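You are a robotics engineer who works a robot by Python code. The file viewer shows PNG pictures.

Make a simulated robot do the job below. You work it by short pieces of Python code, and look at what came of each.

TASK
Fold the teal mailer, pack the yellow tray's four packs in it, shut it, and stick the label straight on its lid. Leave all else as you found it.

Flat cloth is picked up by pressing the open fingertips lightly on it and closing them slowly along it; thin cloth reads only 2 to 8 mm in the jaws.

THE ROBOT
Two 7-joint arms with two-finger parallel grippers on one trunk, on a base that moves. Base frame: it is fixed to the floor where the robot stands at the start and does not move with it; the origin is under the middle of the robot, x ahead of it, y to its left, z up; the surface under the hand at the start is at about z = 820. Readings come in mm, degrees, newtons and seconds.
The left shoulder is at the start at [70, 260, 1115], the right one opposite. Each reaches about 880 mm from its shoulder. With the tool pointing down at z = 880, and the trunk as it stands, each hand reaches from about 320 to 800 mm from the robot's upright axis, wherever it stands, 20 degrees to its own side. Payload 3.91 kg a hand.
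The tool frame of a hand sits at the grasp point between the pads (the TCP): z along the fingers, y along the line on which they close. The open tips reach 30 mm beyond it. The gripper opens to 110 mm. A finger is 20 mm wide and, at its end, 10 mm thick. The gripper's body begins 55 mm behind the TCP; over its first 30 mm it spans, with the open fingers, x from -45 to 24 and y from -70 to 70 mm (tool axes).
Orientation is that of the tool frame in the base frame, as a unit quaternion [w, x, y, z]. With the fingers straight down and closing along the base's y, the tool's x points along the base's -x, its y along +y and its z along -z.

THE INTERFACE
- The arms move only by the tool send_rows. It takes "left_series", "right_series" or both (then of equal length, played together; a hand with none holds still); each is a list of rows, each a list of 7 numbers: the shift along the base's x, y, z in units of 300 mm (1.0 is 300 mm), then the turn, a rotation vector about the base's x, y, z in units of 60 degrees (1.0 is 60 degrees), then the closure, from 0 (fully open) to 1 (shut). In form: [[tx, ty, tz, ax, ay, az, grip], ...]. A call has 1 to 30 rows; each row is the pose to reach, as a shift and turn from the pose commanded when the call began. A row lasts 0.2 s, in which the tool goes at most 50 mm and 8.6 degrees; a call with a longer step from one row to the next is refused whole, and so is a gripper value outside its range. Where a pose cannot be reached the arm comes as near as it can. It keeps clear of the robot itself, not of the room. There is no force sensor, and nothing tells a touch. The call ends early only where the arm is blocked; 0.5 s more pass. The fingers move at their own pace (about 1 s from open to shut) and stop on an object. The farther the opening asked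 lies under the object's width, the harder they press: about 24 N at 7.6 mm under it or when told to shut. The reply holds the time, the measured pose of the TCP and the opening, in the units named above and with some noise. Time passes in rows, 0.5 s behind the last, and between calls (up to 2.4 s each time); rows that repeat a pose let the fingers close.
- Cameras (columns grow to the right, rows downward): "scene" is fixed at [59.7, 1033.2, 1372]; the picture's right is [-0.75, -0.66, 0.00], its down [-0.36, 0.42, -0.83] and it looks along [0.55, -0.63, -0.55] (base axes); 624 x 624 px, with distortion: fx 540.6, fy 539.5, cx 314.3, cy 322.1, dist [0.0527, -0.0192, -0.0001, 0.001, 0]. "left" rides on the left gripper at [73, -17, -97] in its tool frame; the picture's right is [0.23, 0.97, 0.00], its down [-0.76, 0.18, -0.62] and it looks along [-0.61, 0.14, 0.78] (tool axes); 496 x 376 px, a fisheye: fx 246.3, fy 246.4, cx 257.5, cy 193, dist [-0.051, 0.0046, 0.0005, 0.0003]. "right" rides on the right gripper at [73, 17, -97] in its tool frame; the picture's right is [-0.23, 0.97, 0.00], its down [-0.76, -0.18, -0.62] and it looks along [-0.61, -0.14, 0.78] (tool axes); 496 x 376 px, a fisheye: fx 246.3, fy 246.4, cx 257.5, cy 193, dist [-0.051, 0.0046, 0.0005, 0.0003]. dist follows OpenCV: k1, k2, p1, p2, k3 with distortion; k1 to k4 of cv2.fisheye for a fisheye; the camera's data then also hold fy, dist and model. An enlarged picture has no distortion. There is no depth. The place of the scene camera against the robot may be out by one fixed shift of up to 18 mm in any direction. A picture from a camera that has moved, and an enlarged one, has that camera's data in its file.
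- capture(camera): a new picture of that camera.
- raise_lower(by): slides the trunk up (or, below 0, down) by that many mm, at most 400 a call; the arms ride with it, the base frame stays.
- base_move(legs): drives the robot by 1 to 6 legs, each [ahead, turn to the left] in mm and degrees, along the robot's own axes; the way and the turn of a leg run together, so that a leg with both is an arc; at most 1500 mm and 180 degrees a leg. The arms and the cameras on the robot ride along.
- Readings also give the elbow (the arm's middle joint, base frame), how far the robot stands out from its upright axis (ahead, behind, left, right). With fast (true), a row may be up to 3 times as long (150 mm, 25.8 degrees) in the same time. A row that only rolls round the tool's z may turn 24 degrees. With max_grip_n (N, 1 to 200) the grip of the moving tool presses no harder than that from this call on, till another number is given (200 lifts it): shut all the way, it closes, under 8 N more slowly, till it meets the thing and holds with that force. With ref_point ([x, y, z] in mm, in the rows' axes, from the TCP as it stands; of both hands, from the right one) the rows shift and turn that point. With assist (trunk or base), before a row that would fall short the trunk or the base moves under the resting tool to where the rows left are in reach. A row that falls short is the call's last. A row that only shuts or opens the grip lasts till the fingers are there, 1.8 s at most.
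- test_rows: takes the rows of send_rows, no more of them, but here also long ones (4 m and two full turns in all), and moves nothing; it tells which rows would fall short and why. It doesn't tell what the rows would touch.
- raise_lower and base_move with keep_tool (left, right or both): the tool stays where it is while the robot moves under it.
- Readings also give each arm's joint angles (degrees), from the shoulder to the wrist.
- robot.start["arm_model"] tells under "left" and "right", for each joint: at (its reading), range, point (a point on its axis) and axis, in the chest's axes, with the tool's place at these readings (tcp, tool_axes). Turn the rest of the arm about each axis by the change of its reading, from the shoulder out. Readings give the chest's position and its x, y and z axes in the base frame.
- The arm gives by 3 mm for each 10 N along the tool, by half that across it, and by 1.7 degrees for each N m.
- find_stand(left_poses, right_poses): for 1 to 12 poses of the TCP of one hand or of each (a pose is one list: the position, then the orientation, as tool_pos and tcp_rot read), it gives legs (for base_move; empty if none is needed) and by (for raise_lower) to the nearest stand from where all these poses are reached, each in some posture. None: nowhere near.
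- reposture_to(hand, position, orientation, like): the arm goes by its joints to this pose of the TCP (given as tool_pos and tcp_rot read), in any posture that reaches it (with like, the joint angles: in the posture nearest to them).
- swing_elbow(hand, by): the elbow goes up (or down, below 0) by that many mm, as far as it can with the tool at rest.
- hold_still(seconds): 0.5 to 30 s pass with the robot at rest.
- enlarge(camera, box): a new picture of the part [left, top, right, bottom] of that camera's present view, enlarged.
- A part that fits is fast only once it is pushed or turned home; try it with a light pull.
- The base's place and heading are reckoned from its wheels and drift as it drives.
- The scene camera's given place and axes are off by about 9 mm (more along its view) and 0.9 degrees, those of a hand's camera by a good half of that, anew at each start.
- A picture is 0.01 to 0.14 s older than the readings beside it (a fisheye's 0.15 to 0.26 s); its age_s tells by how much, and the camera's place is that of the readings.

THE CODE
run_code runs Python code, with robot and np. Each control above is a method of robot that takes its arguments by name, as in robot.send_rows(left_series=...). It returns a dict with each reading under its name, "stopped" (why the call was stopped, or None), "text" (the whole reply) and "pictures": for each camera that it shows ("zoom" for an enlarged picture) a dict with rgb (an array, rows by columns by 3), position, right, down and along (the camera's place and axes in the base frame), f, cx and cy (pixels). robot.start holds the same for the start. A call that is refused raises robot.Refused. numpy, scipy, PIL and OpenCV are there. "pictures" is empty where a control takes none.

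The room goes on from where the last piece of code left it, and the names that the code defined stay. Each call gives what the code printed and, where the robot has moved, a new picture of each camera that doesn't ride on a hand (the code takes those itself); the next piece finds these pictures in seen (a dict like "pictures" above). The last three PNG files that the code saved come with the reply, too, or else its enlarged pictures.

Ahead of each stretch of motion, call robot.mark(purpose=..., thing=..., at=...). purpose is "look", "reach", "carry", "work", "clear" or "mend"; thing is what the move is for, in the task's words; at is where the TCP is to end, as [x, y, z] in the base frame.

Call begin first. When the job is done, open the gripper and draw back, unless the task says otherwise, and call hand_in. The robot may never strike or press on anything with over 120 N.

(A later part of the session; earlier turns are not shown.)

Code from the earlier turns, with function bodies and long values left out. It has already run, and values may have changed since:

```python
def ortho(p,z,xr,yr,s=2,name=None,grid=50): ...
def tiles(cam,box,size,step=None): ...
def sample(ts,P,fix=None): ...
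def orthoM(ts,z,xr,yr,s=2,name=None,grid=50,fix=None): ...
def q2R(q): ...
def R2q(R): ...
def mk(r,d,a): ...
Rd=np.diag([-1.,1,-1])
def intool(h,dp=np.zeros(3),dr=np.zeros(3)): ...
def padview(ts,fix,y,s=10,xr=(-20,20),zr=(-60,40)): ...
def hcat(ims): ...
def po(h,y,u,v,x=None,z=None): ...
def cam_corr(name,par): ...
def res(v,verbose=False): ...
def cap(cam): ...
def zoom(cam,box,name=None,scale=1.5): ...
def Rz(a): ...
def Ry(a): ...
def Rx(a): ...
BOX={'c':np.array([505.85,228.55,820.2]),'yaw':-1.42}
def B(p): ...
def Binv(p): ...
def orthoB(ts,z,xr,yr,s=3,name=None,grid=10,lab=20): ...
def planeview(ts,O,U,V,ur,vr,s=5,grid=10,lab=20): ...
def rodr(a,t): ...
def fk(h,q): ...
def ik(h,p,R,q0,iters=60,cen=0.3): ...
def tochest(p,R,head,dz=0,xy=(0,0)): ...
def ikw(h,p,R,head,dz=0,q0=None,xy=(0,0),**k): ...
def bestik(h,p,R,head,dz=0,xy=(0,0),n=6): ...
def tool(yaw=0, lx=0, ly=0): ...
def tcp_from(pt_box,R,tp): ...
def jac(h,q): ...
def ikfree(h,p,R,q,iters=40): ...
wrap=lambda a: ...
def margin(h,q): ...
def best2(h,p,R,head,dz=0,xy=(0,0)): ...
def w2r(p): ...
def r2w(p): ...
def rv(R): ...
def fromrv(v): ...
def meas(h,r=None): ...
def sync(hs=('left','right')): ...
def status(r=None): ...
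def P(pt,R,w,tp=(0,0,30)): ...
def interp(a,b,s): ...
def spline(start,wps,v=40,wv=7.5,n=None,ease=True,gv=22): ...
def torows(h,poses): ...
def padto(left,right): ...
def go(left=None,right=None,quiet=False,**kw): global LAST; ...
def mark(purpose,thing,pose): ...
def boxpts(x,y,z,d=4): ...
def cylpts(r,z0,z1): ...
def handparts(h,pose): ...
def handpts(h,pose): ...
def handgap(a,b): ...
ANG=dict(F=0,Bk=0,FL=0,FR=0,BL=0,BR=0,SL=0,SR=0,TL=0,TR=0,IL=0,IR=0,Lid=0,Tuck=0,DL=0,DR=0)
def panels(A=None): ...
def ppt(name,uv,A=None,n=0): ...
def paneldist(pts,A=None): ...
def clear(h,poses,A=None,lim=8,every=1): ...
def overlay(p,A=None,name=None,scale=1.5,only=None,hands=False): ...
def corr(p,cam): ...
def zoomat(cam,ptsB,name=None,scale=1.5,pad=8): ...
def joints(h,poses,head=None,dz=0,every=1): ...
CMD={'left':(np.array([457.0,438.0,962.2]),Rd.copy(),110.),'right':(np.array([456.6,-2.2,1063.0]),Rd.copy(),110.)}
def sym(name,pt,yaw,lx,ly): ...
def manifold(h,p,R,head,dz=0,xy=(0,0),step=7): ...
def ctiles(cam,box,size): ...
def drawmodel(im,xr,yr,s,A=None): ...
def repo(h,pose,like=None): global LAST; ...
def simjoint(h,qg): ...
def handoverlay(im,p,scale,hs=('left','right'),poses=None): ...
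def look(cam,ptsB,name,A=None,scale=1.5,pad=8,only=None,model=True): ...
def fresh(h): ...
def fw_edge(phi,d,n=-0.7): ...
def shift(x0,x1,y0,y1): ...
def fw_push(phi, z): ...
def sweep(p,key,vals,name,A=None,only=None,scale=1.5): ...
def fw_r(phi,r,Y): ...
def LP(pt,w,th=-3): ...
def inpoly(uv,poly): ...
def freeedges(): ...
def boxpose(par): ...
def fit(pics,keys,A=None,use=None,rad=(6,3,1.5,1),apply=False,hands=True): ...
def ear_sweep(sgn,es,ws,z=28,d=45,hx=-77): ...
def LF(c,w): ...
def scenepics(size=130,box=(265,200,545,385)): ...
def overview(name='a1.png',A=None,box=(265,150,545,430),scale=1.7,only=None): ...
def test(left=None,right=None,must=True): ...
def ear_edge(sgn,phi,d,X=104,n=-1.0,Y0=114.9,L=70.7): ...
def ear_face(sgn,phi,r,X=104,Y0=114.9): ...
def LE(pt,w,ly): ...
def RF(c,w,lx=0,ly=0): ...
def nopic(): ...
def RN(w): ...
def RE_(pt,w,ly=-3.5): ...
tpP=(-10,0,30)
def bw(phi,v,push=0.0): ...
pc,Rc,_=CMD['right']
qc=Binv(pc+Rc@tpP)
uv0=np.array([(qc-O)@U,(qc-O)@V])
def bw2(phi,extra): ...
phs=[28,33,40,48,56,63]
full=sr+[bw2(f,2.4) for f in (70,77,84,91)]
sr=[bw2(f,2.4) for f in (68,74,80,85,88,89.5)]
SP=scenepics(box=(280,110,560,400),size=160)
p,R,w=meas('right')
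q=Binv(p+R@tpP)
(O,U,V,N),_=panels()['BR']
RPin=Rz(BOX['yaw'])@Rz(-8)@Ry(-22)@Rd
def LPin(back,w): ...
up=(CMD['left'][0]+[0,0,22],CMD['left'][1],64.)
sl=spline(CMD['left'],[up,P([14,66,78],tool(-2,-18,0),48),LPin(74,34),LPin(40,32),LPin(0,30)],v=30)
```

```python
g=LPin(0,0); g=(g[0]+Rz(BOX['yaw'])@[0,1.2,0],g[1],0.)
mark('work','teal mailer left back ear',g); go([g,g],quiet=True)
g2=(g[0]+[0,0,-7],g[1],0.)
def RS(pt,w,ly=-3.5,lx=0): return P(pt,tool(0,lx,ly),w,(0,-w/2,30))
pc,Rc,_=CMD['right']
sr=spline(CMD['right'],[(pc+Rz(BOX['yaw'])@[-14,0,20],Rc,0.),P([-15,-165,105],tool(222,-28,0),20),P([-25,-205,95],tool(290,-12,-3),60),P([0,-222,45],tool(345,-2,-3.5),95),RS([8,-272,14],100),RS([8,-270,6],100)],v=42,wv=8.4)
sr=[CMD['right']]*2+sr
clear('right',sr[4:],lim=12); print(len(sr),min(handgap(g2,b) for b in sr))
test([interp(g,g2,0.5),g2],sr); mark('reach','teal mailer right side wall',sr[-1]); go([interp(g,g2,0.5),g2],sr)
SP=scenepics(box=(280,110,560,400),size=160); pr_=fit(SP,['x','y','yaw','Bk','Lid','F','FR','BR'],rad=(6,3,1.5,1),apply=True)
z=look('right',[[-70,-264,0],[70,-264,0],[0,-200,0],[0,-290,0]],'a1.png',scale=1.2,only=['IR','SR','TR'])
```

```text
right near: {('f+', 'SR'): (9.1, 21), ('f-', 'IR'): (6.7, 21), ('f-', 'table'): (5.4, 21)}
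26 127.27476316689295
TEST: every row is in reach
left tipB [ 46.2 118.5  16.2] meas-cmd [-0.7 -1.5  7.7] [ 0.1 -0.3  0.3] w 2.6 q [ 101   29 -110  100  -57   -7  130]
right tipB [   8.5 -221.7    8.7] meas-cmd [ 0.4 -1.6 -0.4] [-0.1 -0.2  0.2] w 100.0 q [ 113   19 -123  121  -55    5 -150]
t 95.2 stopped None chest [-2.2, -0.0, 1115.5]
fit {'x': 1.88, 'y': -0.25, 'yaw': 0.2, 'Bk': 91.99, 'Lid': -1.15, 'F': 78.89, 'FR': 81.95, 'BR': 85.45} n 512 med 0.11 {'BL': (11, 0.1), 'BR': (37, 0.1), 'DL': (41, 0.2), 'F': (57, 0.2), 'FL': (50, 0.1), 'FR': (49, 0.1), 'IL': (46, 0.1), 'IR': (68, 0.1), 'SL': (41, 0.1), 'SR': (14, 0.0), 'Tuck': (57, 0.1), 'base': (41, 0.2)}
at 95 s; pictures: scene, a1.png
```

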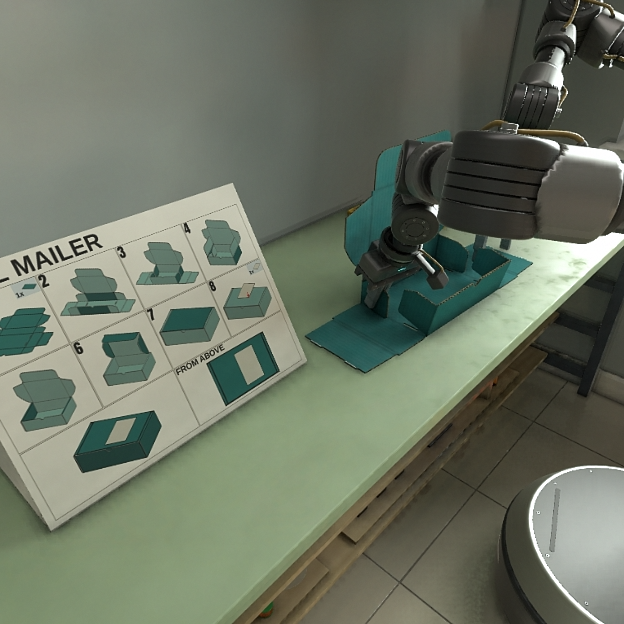

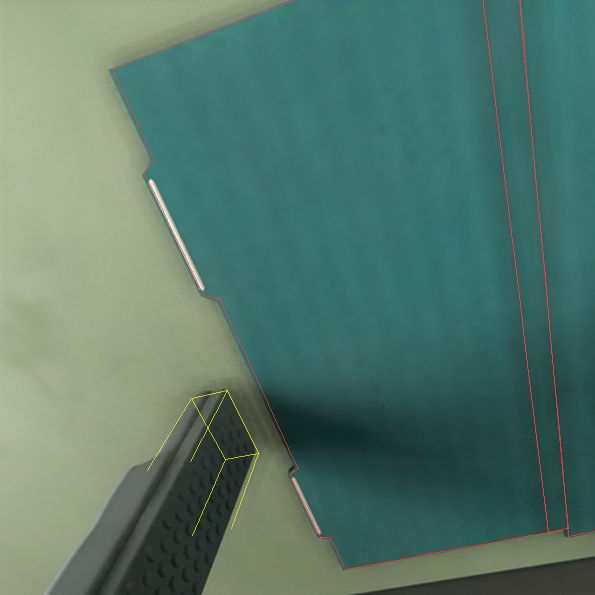

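```python
p1,R1=fresh('right'); p2,R2,_=meas('right'); CMD['right']=((p1+p2)/2,CMD['right'][1],100.)
def iw(side,al,be,v,n,X=8): return ppt('I'+side,(X,v),{'S'+side:al,'T'+side:be/2,'I'+side:be/2},n)
sr=[RS([8,-268.5,1.5],100),RS([8,-266.8,-1.2],100),RS([8,-264,-1.2],100),RS([8,-261.3,-1.2],100)]
mark('reach','teal mailer right side wall',sr[-1]); go(right=sr)
p,R,w=meas('right'); q=Binv(p+R@[0,-w/2,30]); print(q)
dv=(Rz(BOX['yaw']).T@(p-CMD['right'][0]))
if dv[1]<-1.0 and q[2]<1.3:
    sr=[RS(iw('R',0,b,68.3-d,-1.0),100) for b,d in ((1,3.2),(5,3.6),(10,4.0),(16,4.3),(23,4.6),(30,4.8))]
    mark('work','teal mailer right side wall',sr[-1]); go(right=sr)
z=look('right',[[-70,-264,0],[70,-264,0],[0,-170,0],[0,-270,40]],'a1.png',scale=1.2,only=['IR','SR','TR'],A={'TR':15,'IR':15})
```

```text
left tipB [ 44.7 118.6  16.2] meas-cmd [-0.7 -1.5  7.7] [ 0.1 -0.3  0.3] w 2.6 q [ 101   29 -110  100  -57   -7  130]
right tipB [   8.4 -213.2    3. ] meas-cmd [ 0.3 -1.5  1.2] [-0.6 -0.2 -0.2] w 101.3 q [ 112   17 -123  118  -55    6 -151]
t 96.3 stopped None chest [-0.9, -2.5, 1115.6]
[   8.29 -263.8     0.5 ]
left tipB [ 44.8 118.7  16.2] meas-cmd [-0.6 -1.5  7.7] [ 0.2 -0.3  0.5] w 2.6 q [ 101   29 -110  100  -57   -7  130]
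right tipB [   9.5 -204.8   36.5] meas-cmd [ 1.4 -3.2 -0.6] [-1.  -0.2 -0.2] w 101.8 q [ 116   16 -122  118  -56   11 -150]
t 97.9 stopped None chest [-0.9, -2.7, 1115.6]
at 98 s; pictures: scene, a1.png
```

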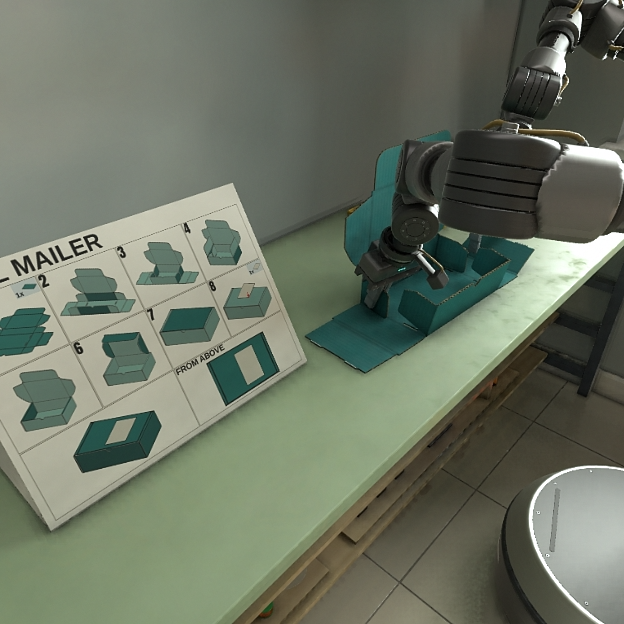

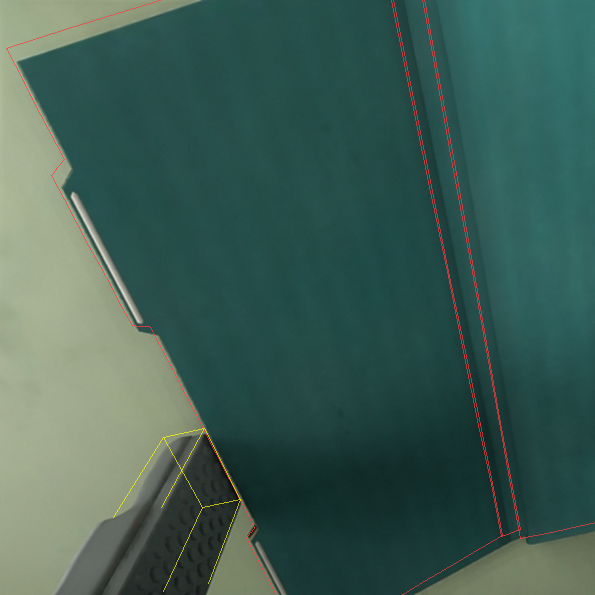

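```python
bs=[37,45,54,63,72,81,90,98,104]
sr=[RS(iw('R',0,b,68.3-d,-1.0),100) for b,d in zip(bs,[5,5.3,5.6,5.8,6,6,6,6,6])]
clear('right',sr,[{'TR':b/2,'IR':b/2} for b in bs],lim=12)
test(right=sr); mark('work','teal mailer right side wall',sr[-1]); go(right=sr)
p,R,w=meas('right'); print(Binv(p+R@[0,-w/2,30]),iw('R',0,104,68.3,-1))
z=look('right',[[-70,-190,70],[70,-190,70],[0,-120,0],[0,-220,0],[-70,-190,0]],'a1.png',scale=1.2,only=['IR','SR','TR'],A={'TR':51,'IR':51})
```

```text
right near: {('f-', 'IR'): (-1.5, 3), ('f+', 'BR'): (2.2, 2)}
TEST: every row is in reach
left tipB [ 44.9 118.7  16.2] meas-cmd [-0.5 -1.5  7.7] [ 0.1 -0.3  0.5] w 2.6 q [ 101   29 -110  100  -57   -7  130]
right tipB [   8.3 -128.8   71. ] meas-cmd [0.1 0.5 0.6] [-0.1 -0.2 -0.2] w 99.9 q [ 118    8 -117  106  -57   18 -150]
t 100.2 stopped None chest [-0.8, -0.7, 1115.0]
[   8.13 -178.61   67.95] [   8.   -177.65   73.14]
at 100 s; pictures: scene, a1.png
```

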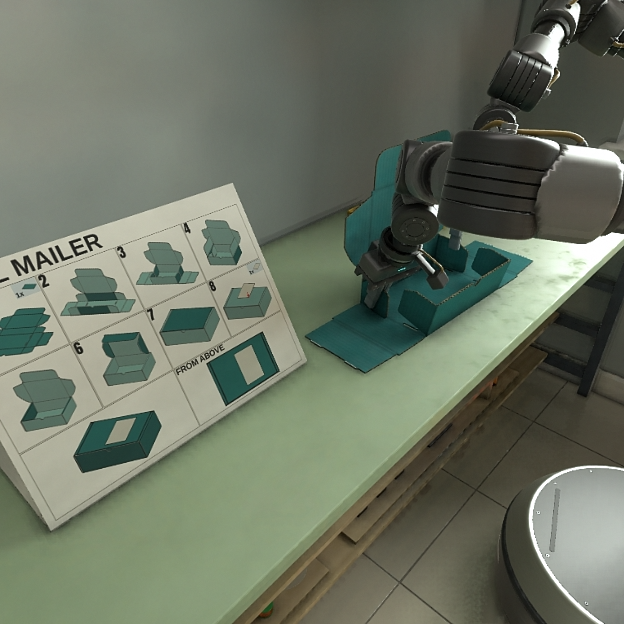

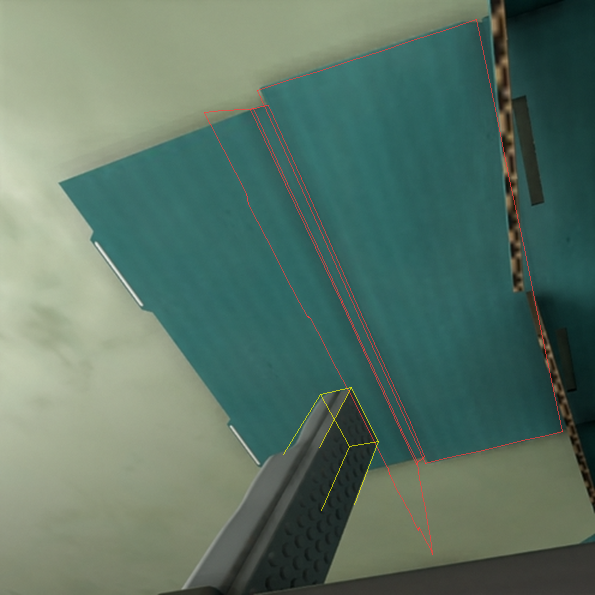

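```python
SP=scenepics(box=(400,190,560,330),size=110); pr_=fit(SP,['x','y','yaw','IR'],A={'IR':5},rad=(8,4,2,1))
zr=[zoomat('right',[[-70,-264,0],[0,-264,0],[-70,-190,0]]),zoomat('right',[[70,-264,0],[0,-264,0],[70,-190,0]])]
pr2=fit(zr,['x','y','yaw','IR'],A={'IR':pr_['IR']},rad=(6,3,1.5,1),use=['IR','SR','base'])
look('scene',[[-76,-190,0],[-70,-267,15],[-20,-267,15]],'a1.png',scale=1.0,only=['IR','SR'],A={'IR':pr_['IR']});
```

```text
fit {'x': 0.35, 'y': -0.08, 'yaw': 0.05, 'IR': 3.68} n 594 med 0.11 {'BR': (53, 0.1), 'F': (166, 0.1), 'FL': (37, 0.1), 'FR': (108, 0.1), 'IR': (142, 0.1), 'SR': (44, 0.1), 'base': (44, 0.2)}
fit {'x': -0.42, 'y': -4.8, 'yaw': 0.01, 'IR': -3.16} n 47 med 0.09 {'IR': (40, 0.1), 'SR': (7, 0.2)}
at 100 s; pictures: a1.png
```

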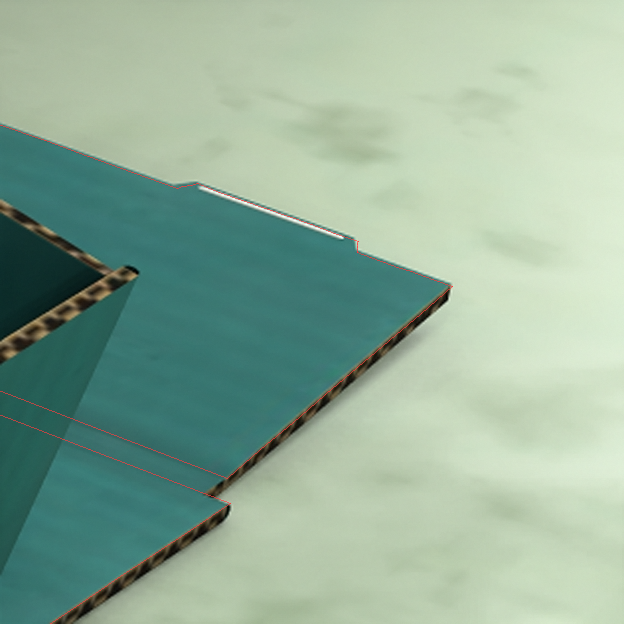

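```python
ANG.update(TR=1.8,IR=1.8)
def RSc(pt,w,ly,up): return P(pt,tool(0,0,ly),w,(0,-w/2,30-up))   # point on the outer pad, 'up' above its tip
W=90
sr=spline(CMD['right'],[RS([8,-235,62],W,-6),RS([8,-271,22],W,-9),RS([8,-269,3],W,-9)],v=36)+[RS([8,-266.5,0.6],W,-9),RS([8,-263.5,0.6],W,-9),RS([8,-261.5,0.8],W,-9)]
bs=[8,14,21,29,37,45,53,60]; ups=[3.6,3.8,4,4.5,6,10,16,23]; lys=[-10,-13,-17,-21,-25,-28,-30,-30]; ds=[2.5,2.7,2.8,2.8,2.5,2,1.5,1]
sr2=[RSc(iw('R',0,b,68.3-d,-1.5),W,ly,up) for b,up,ly,d in zip(bs,ups,lys,ds)]
clear('right',sr,lim=5); clear('right',sr2,[{'TR':b/2,'IR':b/2} for b in bs],lim=12)
test(right=sr+sr2); mark('mend','teal mailer right side wall',sr2[-1]); go(right=sr+sr2)
SP=scenepics(box=(400,170,560,330),size=110); pr_=fit(SP,['x','y','yaw','SR','IR'],A={'IR':30,'TR':28},rad=(15,8,4,2,1))
z=look('right',[[-70,-230,60],[70,-230,60],[0,-120,0],[0,-260,30],[-70,-190,0]],'a1.png',scale=1.2,only=['IR','SR','TR'],A={k:pr_[k] for k in('SR','TR','IR')})
```

```text
right near: {('f-', 'table'): (-1.0, 5), ('f-', 'IR'): (-1.3, 7)}
right near: {('f-', 'IR'): (-1.3, 0), ('f-', 'table'): (4.3, 0)}
TEST: every row is in reach
left tipB [ 45.  118.7  16.2] meas-cmd [-0.4 -1.5  7.7] [ 0.2 -0.3  0.5] w 2.6 q [ 101   29 -110  100  -57   -7  130]
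right tipB [   7.6 -179.    65.8] meas-cmd [-0.5  0.5  1.1] [-0.3 -0.1 -0.2] w 90.6 q [ 112   35 -117  128  -41   -5 -158]
t 103.7 stopped None chest [-1.1, -0.8, 1114.8]
fit {'x': -0.36, 'y': 0.58, 'yaw': -0.28, 'SR': -8.04, 'IR': 48.23} n 413 med 0.15 {'BR': (82, 0.1), 'F': (123, 0.1), 'FL': (25, 0.1), 'FR': (92, 0.1), 'IR': (52, 0.5), 'SR': (6, 0.4), 'base': (33, 0.2)}
at 104 s; pictures: scene, a1.png
```

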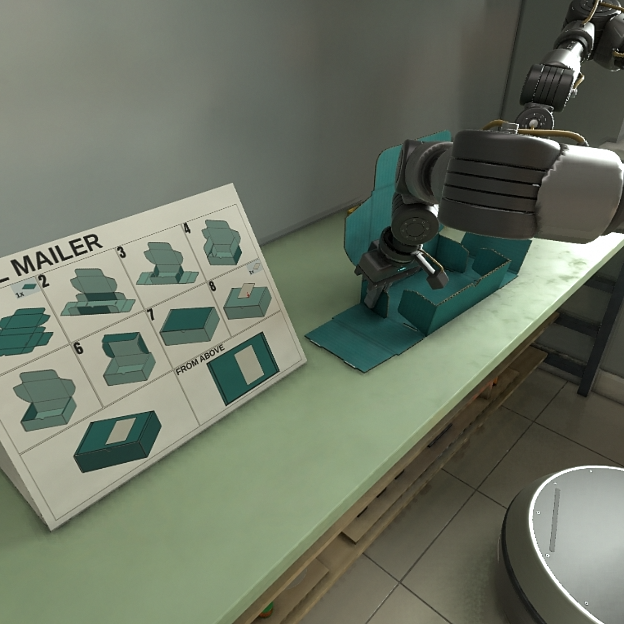

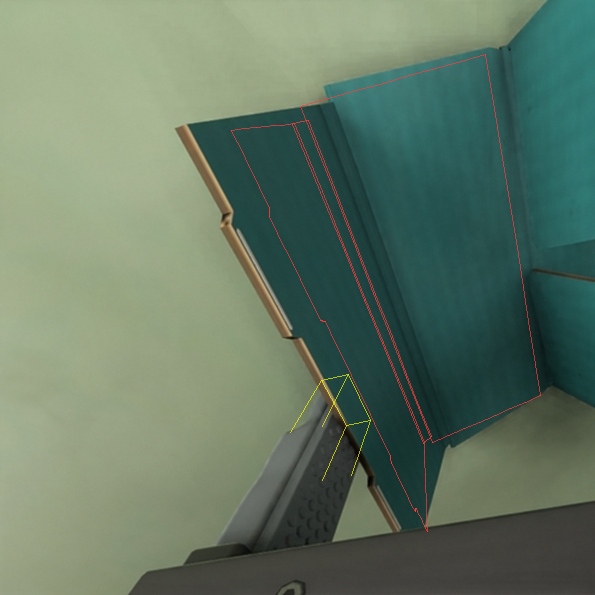

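```python
_panels0=panels
ANG.update(TR=0,IR=0,TL=0,IL=0,bR=0,bL=0)
def panels(A=None):
    A={**ANG,**(A or {})}
    for s in 'LR': A['T'+s]=A['T'+s]+A['b'+s]/2; A['I'+s]=A['I'+s]+A['b'+s]/2
    return _panels0(A)
def iw(side,al,be,v,n,X=8): return ppt('I'+side,(X,v),{'S'+side:al,'b'+side:be,'T'+side:0,'I'+side:0},n)
for a0,b0 in ((0,62),(8,52),(15,45)): pr_=fit(SP+[z],['x','y','yaw','SR','bR'],A={'SR':a0,'bR':b0},rad=(6,3,1.5,1))
pr_=fit(SP,['x','y','yaw','z','roll','SR','bR'],A={'SR':pr_['SR'],'bR':pr_['bR']},rad=(4,2,1))
look('scene',[[-90,-110,0],[70,-240,70],[-70,-240,70],[-76,-190,0]],'a1.png',scale=1.2,only=['IR','SR','FR','BR'],A={k:pr_[k] for k in('SR','bR')});
```

```text
fit {'x': -0.33, 'y': 0.69, 'yaw': -0.39, 'SR': 2.03, 'bR': 58.28} n 487 med 0.15 {'BR': (82, 0.1), 'F': (122, 0.2), 'FL': (23, 0.3), 'FR': (92, 0.2), 'IR': (83, 0.2), 'SR': (52, 0.2), 'base': (33, 0.1)}
fit {'x': -0.33, 'y': 0.69, 'yaw': -0.39, 'SR': 2.03, 'bR': 58.29} n 487 med 0.15 {'BR': (82, 0.1), 'F': (122, 0.2), 'FL': (23, 0.3), 'FR': (92, 0.2), 'IR': (83, 0.2), 'SR': (52, 0.2), 'base': (33, 0.2)}
fit {'x': -0.33, 'y': 0.69, 'yaw': -0.39, 'SR': 2.04, 'bR': 58.28} n 487 med 0.15 {'BR': (82, 0.1), 'F': (122, 0.2), 'FL': (23, 0.3), 'FR': (92, 0.2), 'IR': (83, 0.2), 'SR': (52, 0.2), 'base': (33, 0.1)}
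fit {'x': 0.79, 'y': -1.53, 'yaw': -0.34, 'z': -1.32, 'roll': -0.08, 'SR': 1.51, 'bR': 58.11} n 430 med 0.11 {'BR': (82, 0.1), 'F': (123, 0.2), 'FL': (24, 0.2), 'FR': (92, 0.1), 'IR': (50, 0.1), 'SR': (26, 0.1), 'base': (33, 0.2)}
at 104 s; pictures: a1.png
```

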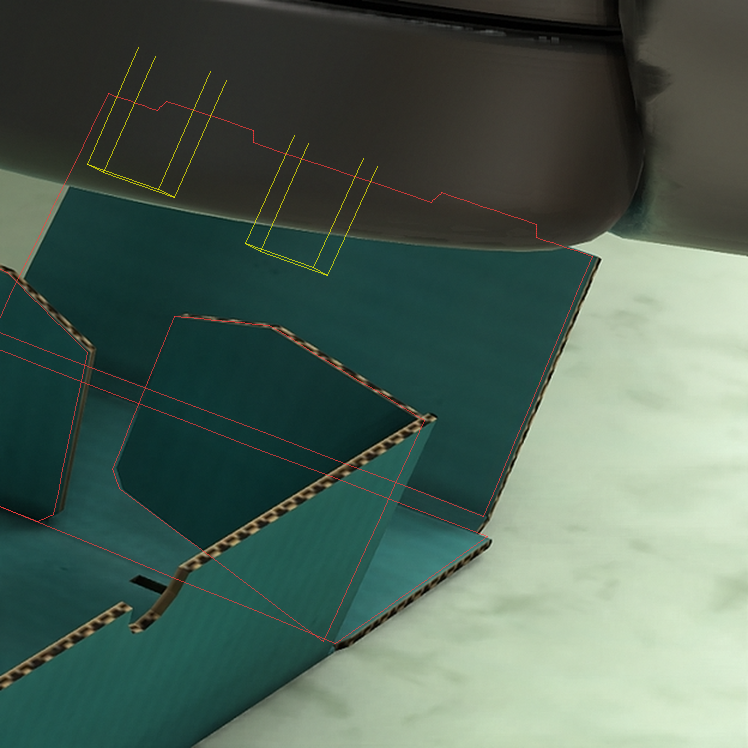

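```python
fit(SP,['x','y','yaw','SR','bR'],A={'SR':2,'bR':58},rad=(3,1.5,1),apply=True)
def rot_about(pose,ptB,axisB,deg):
    Q=fromrv(Rz(BOX['yaw'])@np.asarray(axisB,float)*deg); c=B(ptB); return (c+Q@(pose[0]-c),Q@pose[1],pose[2])
gE=rot_about(CMD['left'],[75,0,1.5],[0,1,0],3.5); gE=(gE[0]+[0,0,2.3],gE[1],0.)
als=[6,12,19,27,35,43,51]
sr=[RS(iw('R',a,56,45,-1.5),W,np.interp(a,[0,90],[-30,-16])) for a in als]
clear('right',sr,[{'SR':a,'bR':56} for a in als],lim=12)
sl=[interp(CMD['left'],gE,0.5),gE]
test(sl,sr); mark('work','teal mailer right side wall',sr[-1]); go(sl,sr)
SP=scenepics(box=(280,110,560,400),size=160); pr_=fit(SP,['x','y','yaw','roll','z','Bk','F','FR','BR','SR','bR'],A={'SR':48,'bR':58,'Bk':89},rad=(8,4,2,1))
AA={k:pr_[k] for k in('SR','bR','Bk','F','FR','BR')}
look('scene',[[-90,-100,0],[70,-160,120],[-70,-160,120],[-76,-190,0],[75,-100,0]],'a1.png',scale=1.2,only=['IR','SR','FR','BR','base'],A=AA)
look('left',[[-90,-100,0],[70,-160,120],[-70,-160,120],[75,-100,0]],'a2.png',scale=1.4,only=['IR','SR','FR','BR','base'],A=AA);
```

```text
fit {'x': -0.34, 'y': 0.58, 'yaw': -0.32, 'SR': 1.78, 'bR': 57.77} n 430 med 0.15 {'BR': (82, 0.1), 'F': (123, 0.1), 'FL': (24, 0.2), 'FR': (92, 0.1), 'IR': (50, 0.2), 'SR': (26, 0.1), 'base': (33, 0.2)}
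right near: {('f-', 'IR'): (-0.0, 6)}
TEST: every row is in reach
left tipB [ 45.4 119.7  18. ] meas-cmd [-0.3 -0.1  5.2] [ 0.1 -0.6  0. ] w 2.6 q [ 102   27 -110   97  -59   -3  130]
right tipB [   7.  -108.8  125.1] meas-cmd [-1.   1.8  1.5] [-0.1 -0.1 -0. ] w 90.2 q [ 120   19 -112  115  -48   10 -148]
t 105.6 stopped None chest [-0.6, 0.8, 1115.7]
fit {'x': 0.19, 'y': -0.24, 'yaw': -0.23, 'roll': 0.07, 'z': -0.6, 'Bk': 88.74, 'F': 78.75, 'FR': 81.75, 'BR': 86.56, 'SR': 53.95, 'bR': 50.08} n 442 med 0.12 {'BL': (15, 0.5), 'BR': (41, 0.1), 'DL': (39, 0.1), 'DR': (9, 0.3), 'F': (57, 0.1), 'FL': (48, 0.1), 'FR': (26, 0.1), 'IL': (44, 0.2), 'IR': (20, 0.1), 'SL': (41, 0.1), 'SR': (21, 0.1), 'Tuck': (42, 0.0), 'base': (39, 0.2)}
at 106 s; pictures: scene, a1.png, a2.png
```

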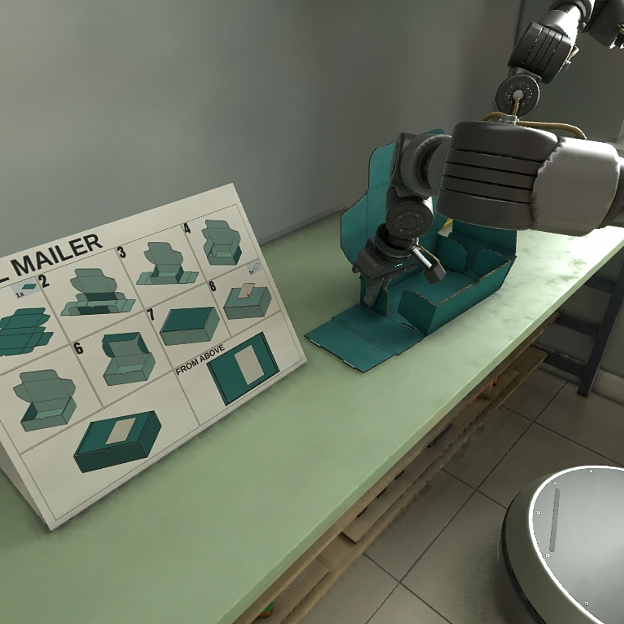

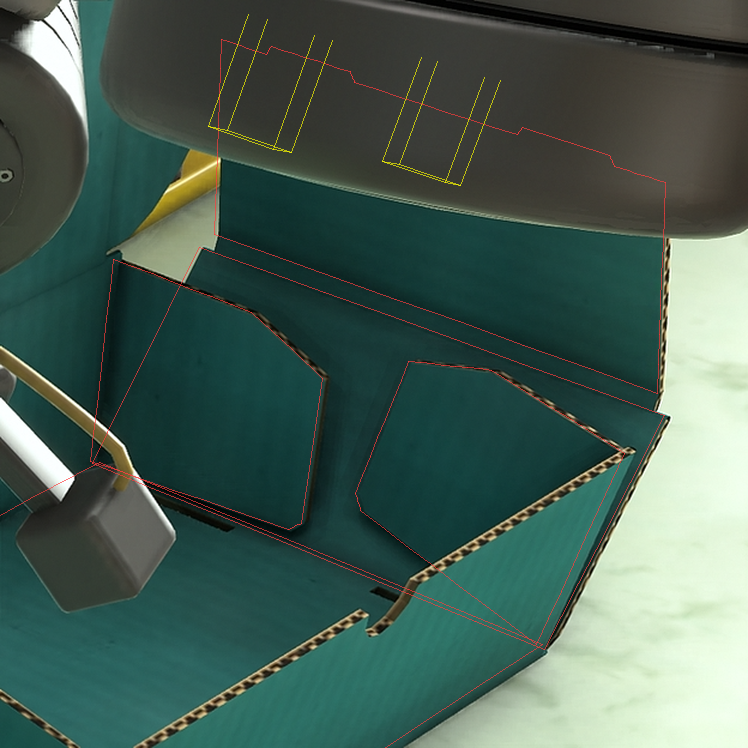

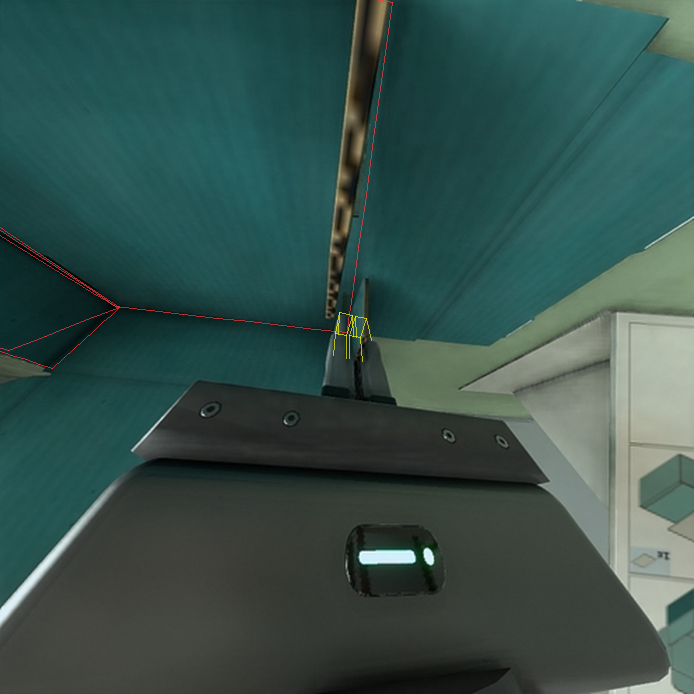

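```python
ANG.update(Bk=88.7,F=78.8,FR=82,BR=86.5); BOX['yaw']-=0.2
als=[60,68,76,83,88,91]
sr=[RS(iw('R',a,52,46,-1.5),np.interp(a,[55,90],[90,70]),np.interp(a,[50,90],[-22,-18])) for a in als]
clear('right',sr,[{'SR':min(a,90),'bR':52} for a in als],lim=15); print(min(handgap(CMD['left'],b) for b in sr))
test(right=sr); mark('work','teal mailer right side wall',sr[-1]); go(right=sr)
SP=scenepics(box=(400,170,560,330),size=110); pr_=fit(SP,['x','y','yaw','F','FR','BR','SR','bR'],A={'SR':88,'bR':55,'FR':89,'BR':89},rad=(8,4,2,1))
AA={k:pr_[k] for k in('SR','bR','F','FR','BR')}
look('scene',[[-90,-100,0],[70,-100,120],[-70,-120,120],[-76,-130,0],[75,-100,0]],'a1.png',scale=1.2,only=['IR','SR','FR','BR','base'],A=AA);
```

```text
right near: {('f-', 'IR'): (-1.3, 5)}
67.37612877067507
TEST: every row is in reach
left tipB [ 45.  119.6  18. ] meas-cmd [-0.3 -0.3  5.2] [ 0.1 -0.6  0. ] w 2.6 q [ 102   27 -110   97  -59   -3  130]
right tipB [  8.7 -44.9 119. ] meas-cmd [ 0.5 -0.3  0.8] [ 0.1 -0.3  0. ] w 70.3 q [ 119    7 -113  102  -49   16 -148]
t 107.3 stopped None chest [-0.2, -0.4, 1114.7]
fit {'x': -1.2, 'y': 0.81, 'yaw': -0.5, 'F': 78.43, 'FR': 91.25, 'BR': 89.82, 'SR': 90.72, 'bR': 50.47} n 450 med 0.1 {'BR': (94, 0.1), 'F': (119, 0.2), 'FL': (22, 0.3), 'FR': (52, 0.1), 'IR': (120, 0.1), 'SR': (4, 0.4), 'base': (39, 0.1)}
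at 107 s; pictures: scene, a1.png
```

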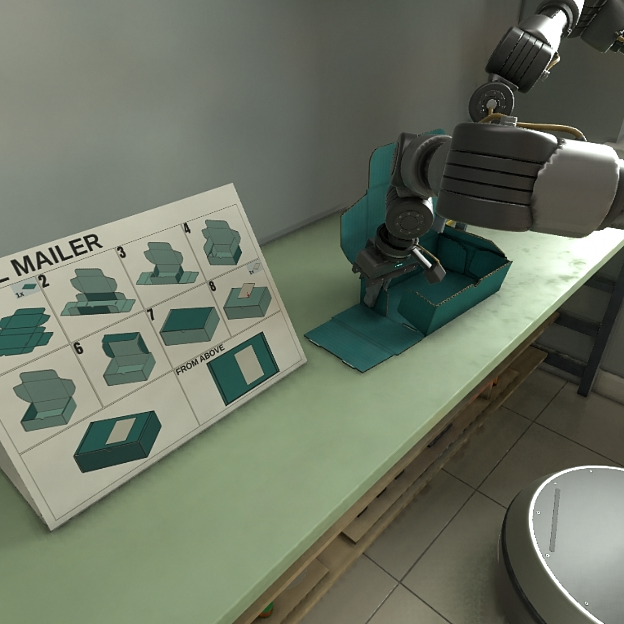

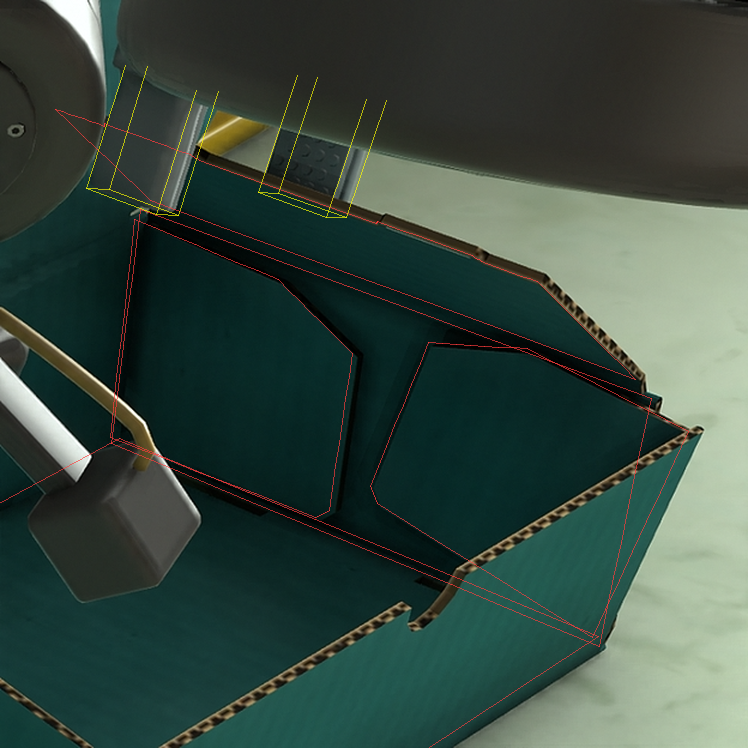

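```python
fit(SP,['x','y','yaw'],A=AA,rad=(3,1.5,1),apply=True)
back=[RS(iw('R',a,b,46,-1.5),70,ly) for a,b,ly in ((84,38,-19),(72,28,-21),(58,20,-23),(44,14,-25),(34,10,-26))]
def RI(pt,w,ly,heel=10): return P(pt,tool(0,0,ly),w,(0,w/2+heel,30))
sr=back+spline(back[-1],[P([8,-205,124],tool(0,0,-27),58),P([8,-252,120],tool(0,0,-27),12),RI([8,-232,90],0,-27)],v=30,gv=18)
clear('right',sr[5:],{'SR':42,'bR':10},lim=12)
test(right=sr); mark('work','teal mailer right side wall',sr[-1]); go(right=sr)
SP=scenepics(box=(400,170,560,330),size=110)+[zoomat('right',[[-70,-220,105],[70,-220,105],[0,-120,0],[-76,-170,40]])]
pr_=fit(SP[:-1],['x','y','yaw','F','FR','BR','SR','bR'],A={'SR':42,'bR':10,'FR':83},rad=(10,5,2,1),apply=True)
look('scene',[[-90,-100,0],[70,-220,110],[-70,-220,110],[-76,-130,0],[75,-100,0]],'a1.png',scale=1.1,only=['IR','SR','FR','BR','base']);
```

```text
fit {'x': -1.2, 'y': 0.81, 'yaw': -0.5} n 450 med 0.1 {'BR': (94, 0.1), 'F': (119, 0.2), 'FL': (22, 0.3), 'FR': (52, 0.1), 'IR': (120, 0.1), 'SR': (4, 0.4), 'base': (39, 0.1)}
right near: {('f-', 'IR'): (9.5, 0)}
TEST: every row is in reach
left tipB [ 45.3 119.2  18. ] meas-cmd [-0.2 -0.3  5.2] [ 0.1 -0.6  0. ] w 2.6 q [ 102   27 -110   97  -59   -3  130]
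right tipB [   7.9 -240.    85.9] meas-cmd [-0.   1.   0.5] [-0.1  0.2 -0.2] w 0.2 q [ 118   43 -117  134  -46   -1 -157]
t 110.2 stopped None chest [-0.3, 0.2, 1116.5]
fit {'x': -0.36, 'y': 0.54, 'yaw': -0.19, 'F': 78.34, 'FR': 81.95, 'BR': 85.15, 'SR': 40.64, 'bR': 23.9} n 433 med 0.11 {'BR': (88, 0.1), 'DR': (15, 0.0), 'F': (119, 0.2), 'FL': (24, 0.4), 'FR': (72, 0.1), 'IR': (40, 0.1), 'SR': (36, 0.1), 'base': (39, 0.1)}
at 110 s; pictures: scene, a1.png
```

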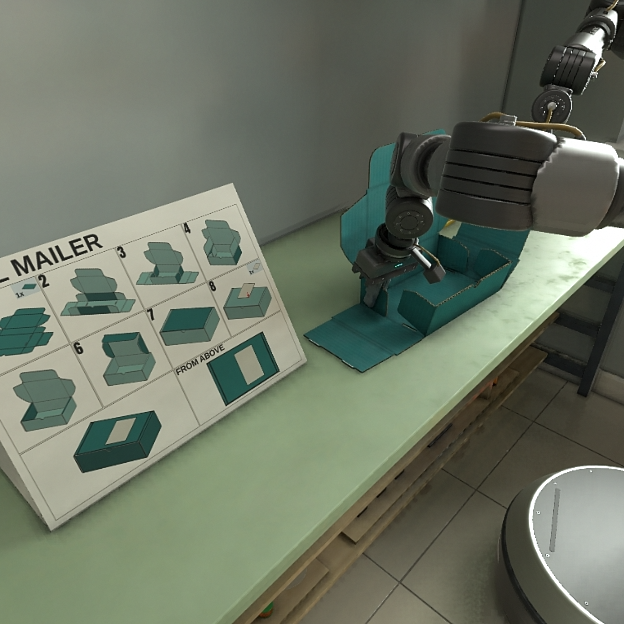

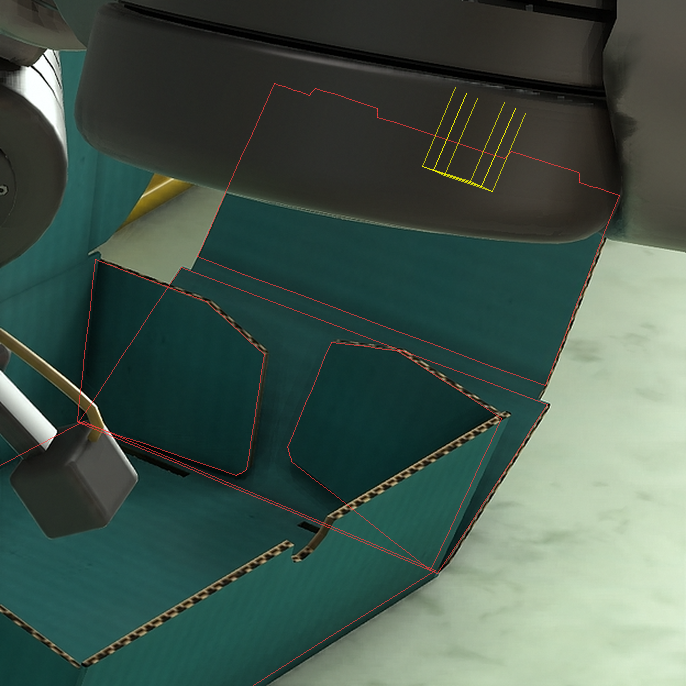

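```python
def roll_path(side,X=8):
    s=1 if side=='L' else -1; out=[]; As=[]
    def pose(pt,w,lam,heel): return P(pt,tool(0,0,s*lam),w,(0,-s*(w/2+heel),30))
    for a,b,w,lam in ((41,24,0,25),(51,27,6,24),(62,30,16,23),(73,34,28,22),(83,38,40,21),(90.5,45,52,20),(90.5,57,60,19),(90.5,69,62,18)):
        out.append(pose(iw(side,a,b,54.5,-1.5,X),w,lam,10)); As.append({'S'+side:min(a,90),'b'+side:b})
    for b,lam,gap in ((81,17,7),(93,14,1.5),(105,8,0),(117,3,-1),(129,0,-2),(140,0,-3),(150,0,-3.5),(159,0,-4),(167,0,-4.5),(174,0,-5.5),(180,0,-9)):
        q=iw(side,90,b,45,-1.5,X); wgeo=(119.5-abs(q[1]))/np.cos(np.radians(lam))
        ps=pose(q,wgeo+max(gap,0),lam,0); out.append((ps[0],ps[1],max(0.,wgeo+gap))); As.append({'S'+side:90,'b'+side:b})
    return out,As
srR,AsR=roll_path('R')
print([round(p[2]) for p in srR]); clear('right',srR,[{**a,'FR':90,'BR':90} for a in AsR],lim=8); print([round(handgap(CMD['left'],b)) for b in srR])
test(right=srR); mark('work','teal mailer right side wall',srR[12]); go(right=srR[:13])
SP=scenepics(box=(400,170,560,330),size=110); ANG.update(SR=90,FR=90,BR=90)
pr_=fit(SP,['x','y','yaw','F','SR','bR'],A={'bR':127},rad=(8,4,2,1))
AA={k:pr_[k] for k in('SR','bR','F')}
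look('scene',[[-90,-60,0],[70,-100,100],[-70,-120,100],[-76,-130,0],[75,-60,0]],'a1.png',scale=1.2,only=['IR','SR','TR','base'],A=AA)
look('right',[[-76,-120,0],[-76,-120,80],[70,-120,80],[-70,-50,30],[70,-50,30]],'a2.png',scale=1.4,model=False);
```

```text
[0, 6, 16, 28, 40, 52, 60, 62, 59, 54, 51, 47, 41, 35, 28, 21, 15, 9, 1]
right near: {('f+', 'IR'): (-1.5, 14), ('f-', 'SR'): (-1.5, 13), ('f-', 'BR'): (-1.4, 18), ('f-', 'TR'): (-1.5, 18), ('f-', 'IR'): (2.0, 18), ('f-', 'FR'): (6.1, 18), ('f+', 'BR'): (-1.1, 18), ('f+', 'TR'): (-1.5, 18), ('f+', 'FR'): (6.1, 18), ('f+', 'SR'): (2.0, 18)}
[262, 242, 216, 188, 163, 141, 133, 127, 124, 124, 114, 107, 104, 107, 109, 112, 115, 118, 120]
TEST: every row is in reach
left tipB [ 45.  117.9  19. ] meas-cmd [-0.4 -1.3  6.3] [ 0.2 -0.5  0. ] w 2.6 q [ 102   27 -110   96  -59   -3  130]
right tipB [  8.9 -98.8  57.6] meas-cmd [ 0.8 -1.   9.3] [ 0.  -0.3 -0.2] w 42.5 q [ 116    0 -119   98  -58   22 -149]
t 113.2 stopped None chest [-1.8, -1.9, 1114.3]
fit {'x': -1.12, 'y': -0.34, 'yaw': -0.71, 'F': 78.63, 'SR': 89.13, 'bR': 122.84} n 289 med 0.15 {'DR': (12, 0.1), 'F': (115, 0.1), 'FL': (22, 0.2), 'FR': (12, 0.3), 'IR': (86, 0.1), 'SR': (4, 0.3), 'base': (38, 0.2)}
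at 114 s; pictures: scene, a1.png, a2.png
```

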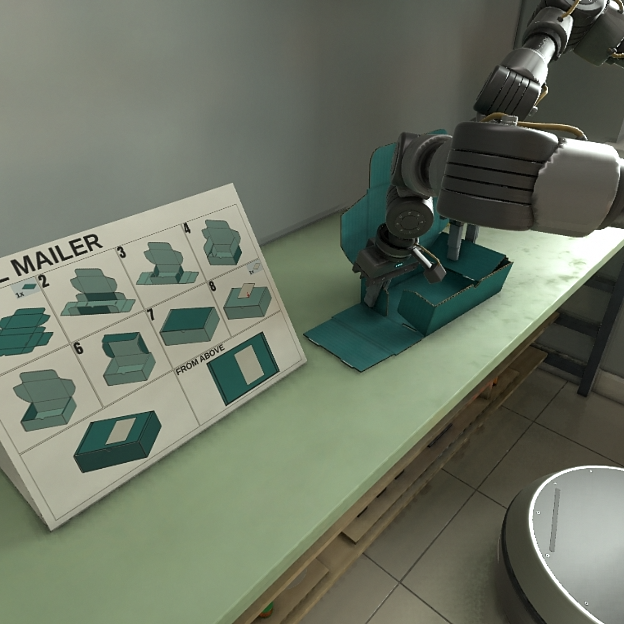

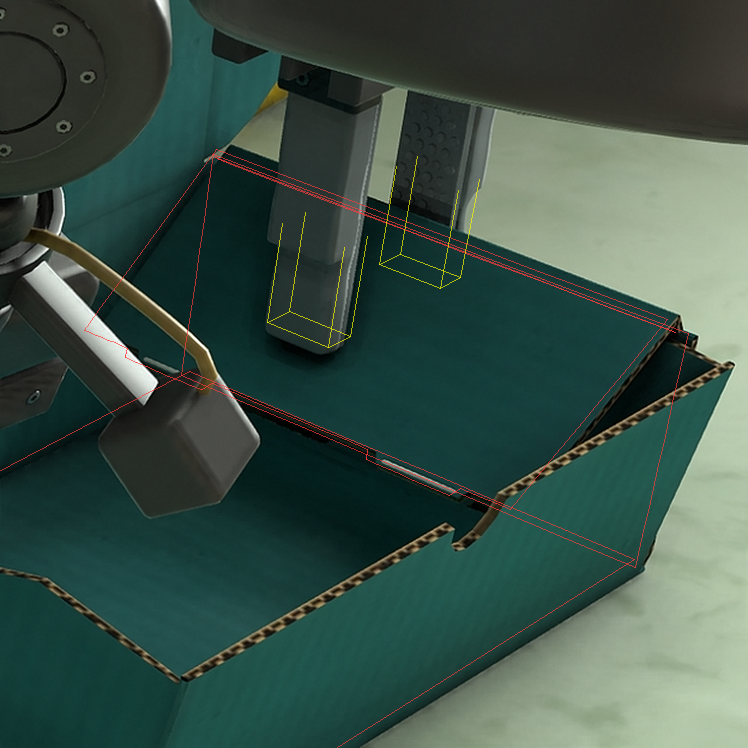

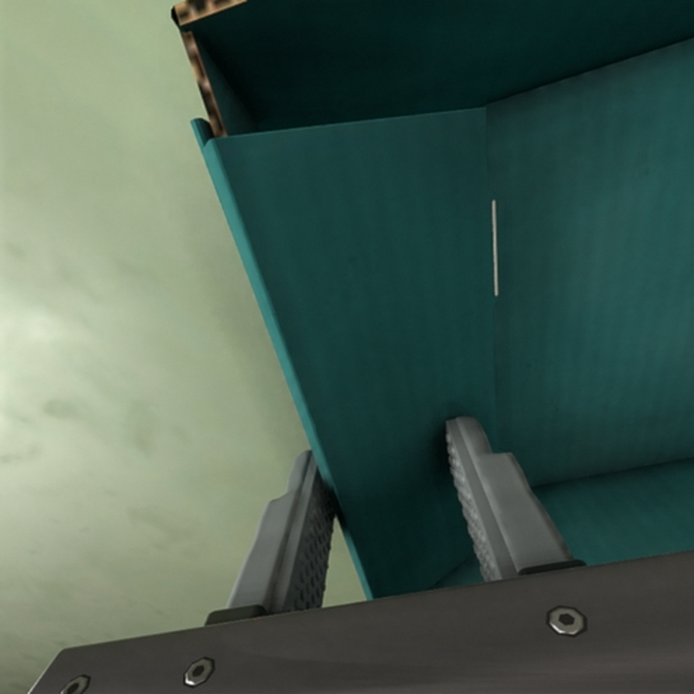

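```python
p,R=fresh('right'); print('right now',(Rz(BOX['yaw']).T@(p-CMD['right'][0])).round(1)); p,R=fresh('left'); print('left now',(Rz(BOX['yaw']).T@(p-CMD['left'][0])).round(1))
zr=zoomat('right',[[-80,-120,60],[-80,-120,80],[-70,-50,30],[0,-120,80],[0,-50,30]])
pr_=fit(SP,['x','y','yaw','F','SR','TR','IR','Bk'],A={'bR':123},rad=(4,2,1))
AA={k:pr_[k] for k in('SR','bR','TR','IR','F','Bk')}
look('scene',[[-90,-118,72],[-60,-105,80],[-70,-120,60]],'a1.png',scale=1.0,model=False,pad=10)
look('scene',[[75,-118,72],[60,-105,80],[70,-70,40]],'a2.png',scale=1.0,model=False,pad=10);
```

```text
right now [ 1.1 -0.   5.1]
left now [ 0.1 -1.1  4.9]
fit {'x': -1.32, 'y': -0.47, 'yaw': -0.76, 'F': 78.79, 'SR': 90.4, 'TR': -17.87, 'IR': 18.38, 'Bk': 88.41} n 290 med 0.14 {'DR': (12, 0.1), 'F': (115, 0.1), 'FL': (22, 0.2), 'FR': (12, 0.3), 'IR': (86, 0.1), 'SR': (4, 0.4), 'base': (39, 0.2)}
at 114 s; pictures: a1.png, a2.png
```

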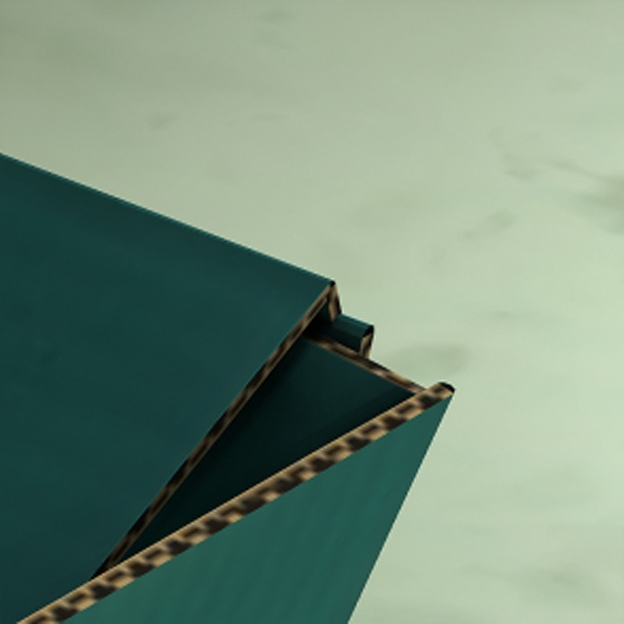

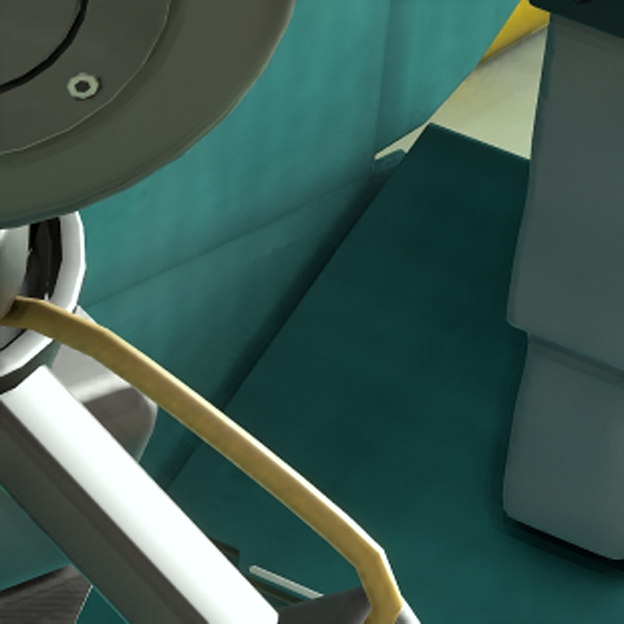

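```python
fit(SP,['x','y','yaw'],A=AA,rad=(2,1),apply=True)
def finish_path(side,X=8,start=0):
    s=1 if side=='L' else -1; out=[]
    for b,v_,gap,dz in ((136,47,-3,3),(144,49,-3.5,4),(152,51,-4,4.5),(159,53,-4.5,5),(165,54,-5,5),(170,55,-5.5,5),(174,56,-6,5),(178,57,-8,6),(180,58,-10,7))[start:]:
        q=iw(side,90,b,v_,-1.5,X); wgeo=119.3-abs(q[1]); q[2]-=dz
        ps=P(q,tool(0,0,0),wgeo,(0,-s*wgeo/2,30)); out.append((ps[0],ps[1],max(0.,wgeo+gap)))
    return out
sr=finish_path('R'); print([(Binv(p[0])-[0,0,30]).round(1).tolist()+[round(p[2])] for p in sr])
test(right=sr); mark('work','teal mailer right side wall',sr[-1]); go(right=sr)
p,R=fresh('right'); print('right now',(Rz(BOX['yaw']).T@(p-CMD['right'][0])).round(1))
look('scene',[[-90,-100,0],[70,-100,90],[-70,-120,90],[-76,-130,0],[75,-100,0]],'a1.png',scale=1.4,model=False)
look('right',[[-76,-120,0],[-76,-120,80],[70,-120,80],[-70,-80,0],[70,-80,0]],'a2.png',scale=1.4,model=False);
```

```text
fit {'x': -1.3, 'y': -0.42, 'yaw': -0.72} n 281 med 0.14 {'DR': (12, 0.1), 'F': (115, 0.1), 'FL': (21, 0.2), 'FR': (8, 0.3), 'IR': (83, 0.1), 'SR': (4, 0.4), 'base': (38, 0.2)}
[[8.0, -98.8, 39.4, 38], [8.0, -100.6, 31.9, 34], [8.0, -102.9, 25.4, 29], [8.0, -105.3, 19.9, 24], [8.0, -107.7, 16.8, 18], [8.0, -109.9, 14.4, 13], [8.0, -111.7, 12.5, 9], [8.0, -113.7, 9.9, 3], [8.0, -114.6, 7.7, 0]]
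TEST: every row is in reach
left tipB [ 44.7 119.   18.9] meas-cmd [-0.8 -1.2  6.1] [ 0.1 -1.1 -0. ] w 2.6 q [ 102   27 -110   96  -59   -3  130]
right tipB [  10.7 -110.1   22.2] meas-cmd [ 2.5  3.8 14.5] [ 1.3 -0.4 -0.2] w 19.6 q [ 113    2 -120  101  -56   16 -148]
t 116.9 stopped None chest [-3.4, -1.1, 1115.0]
right now [ 1.3  4.5 15.3]
at 119 s; pictures: scene, a1.png, a2.png
```

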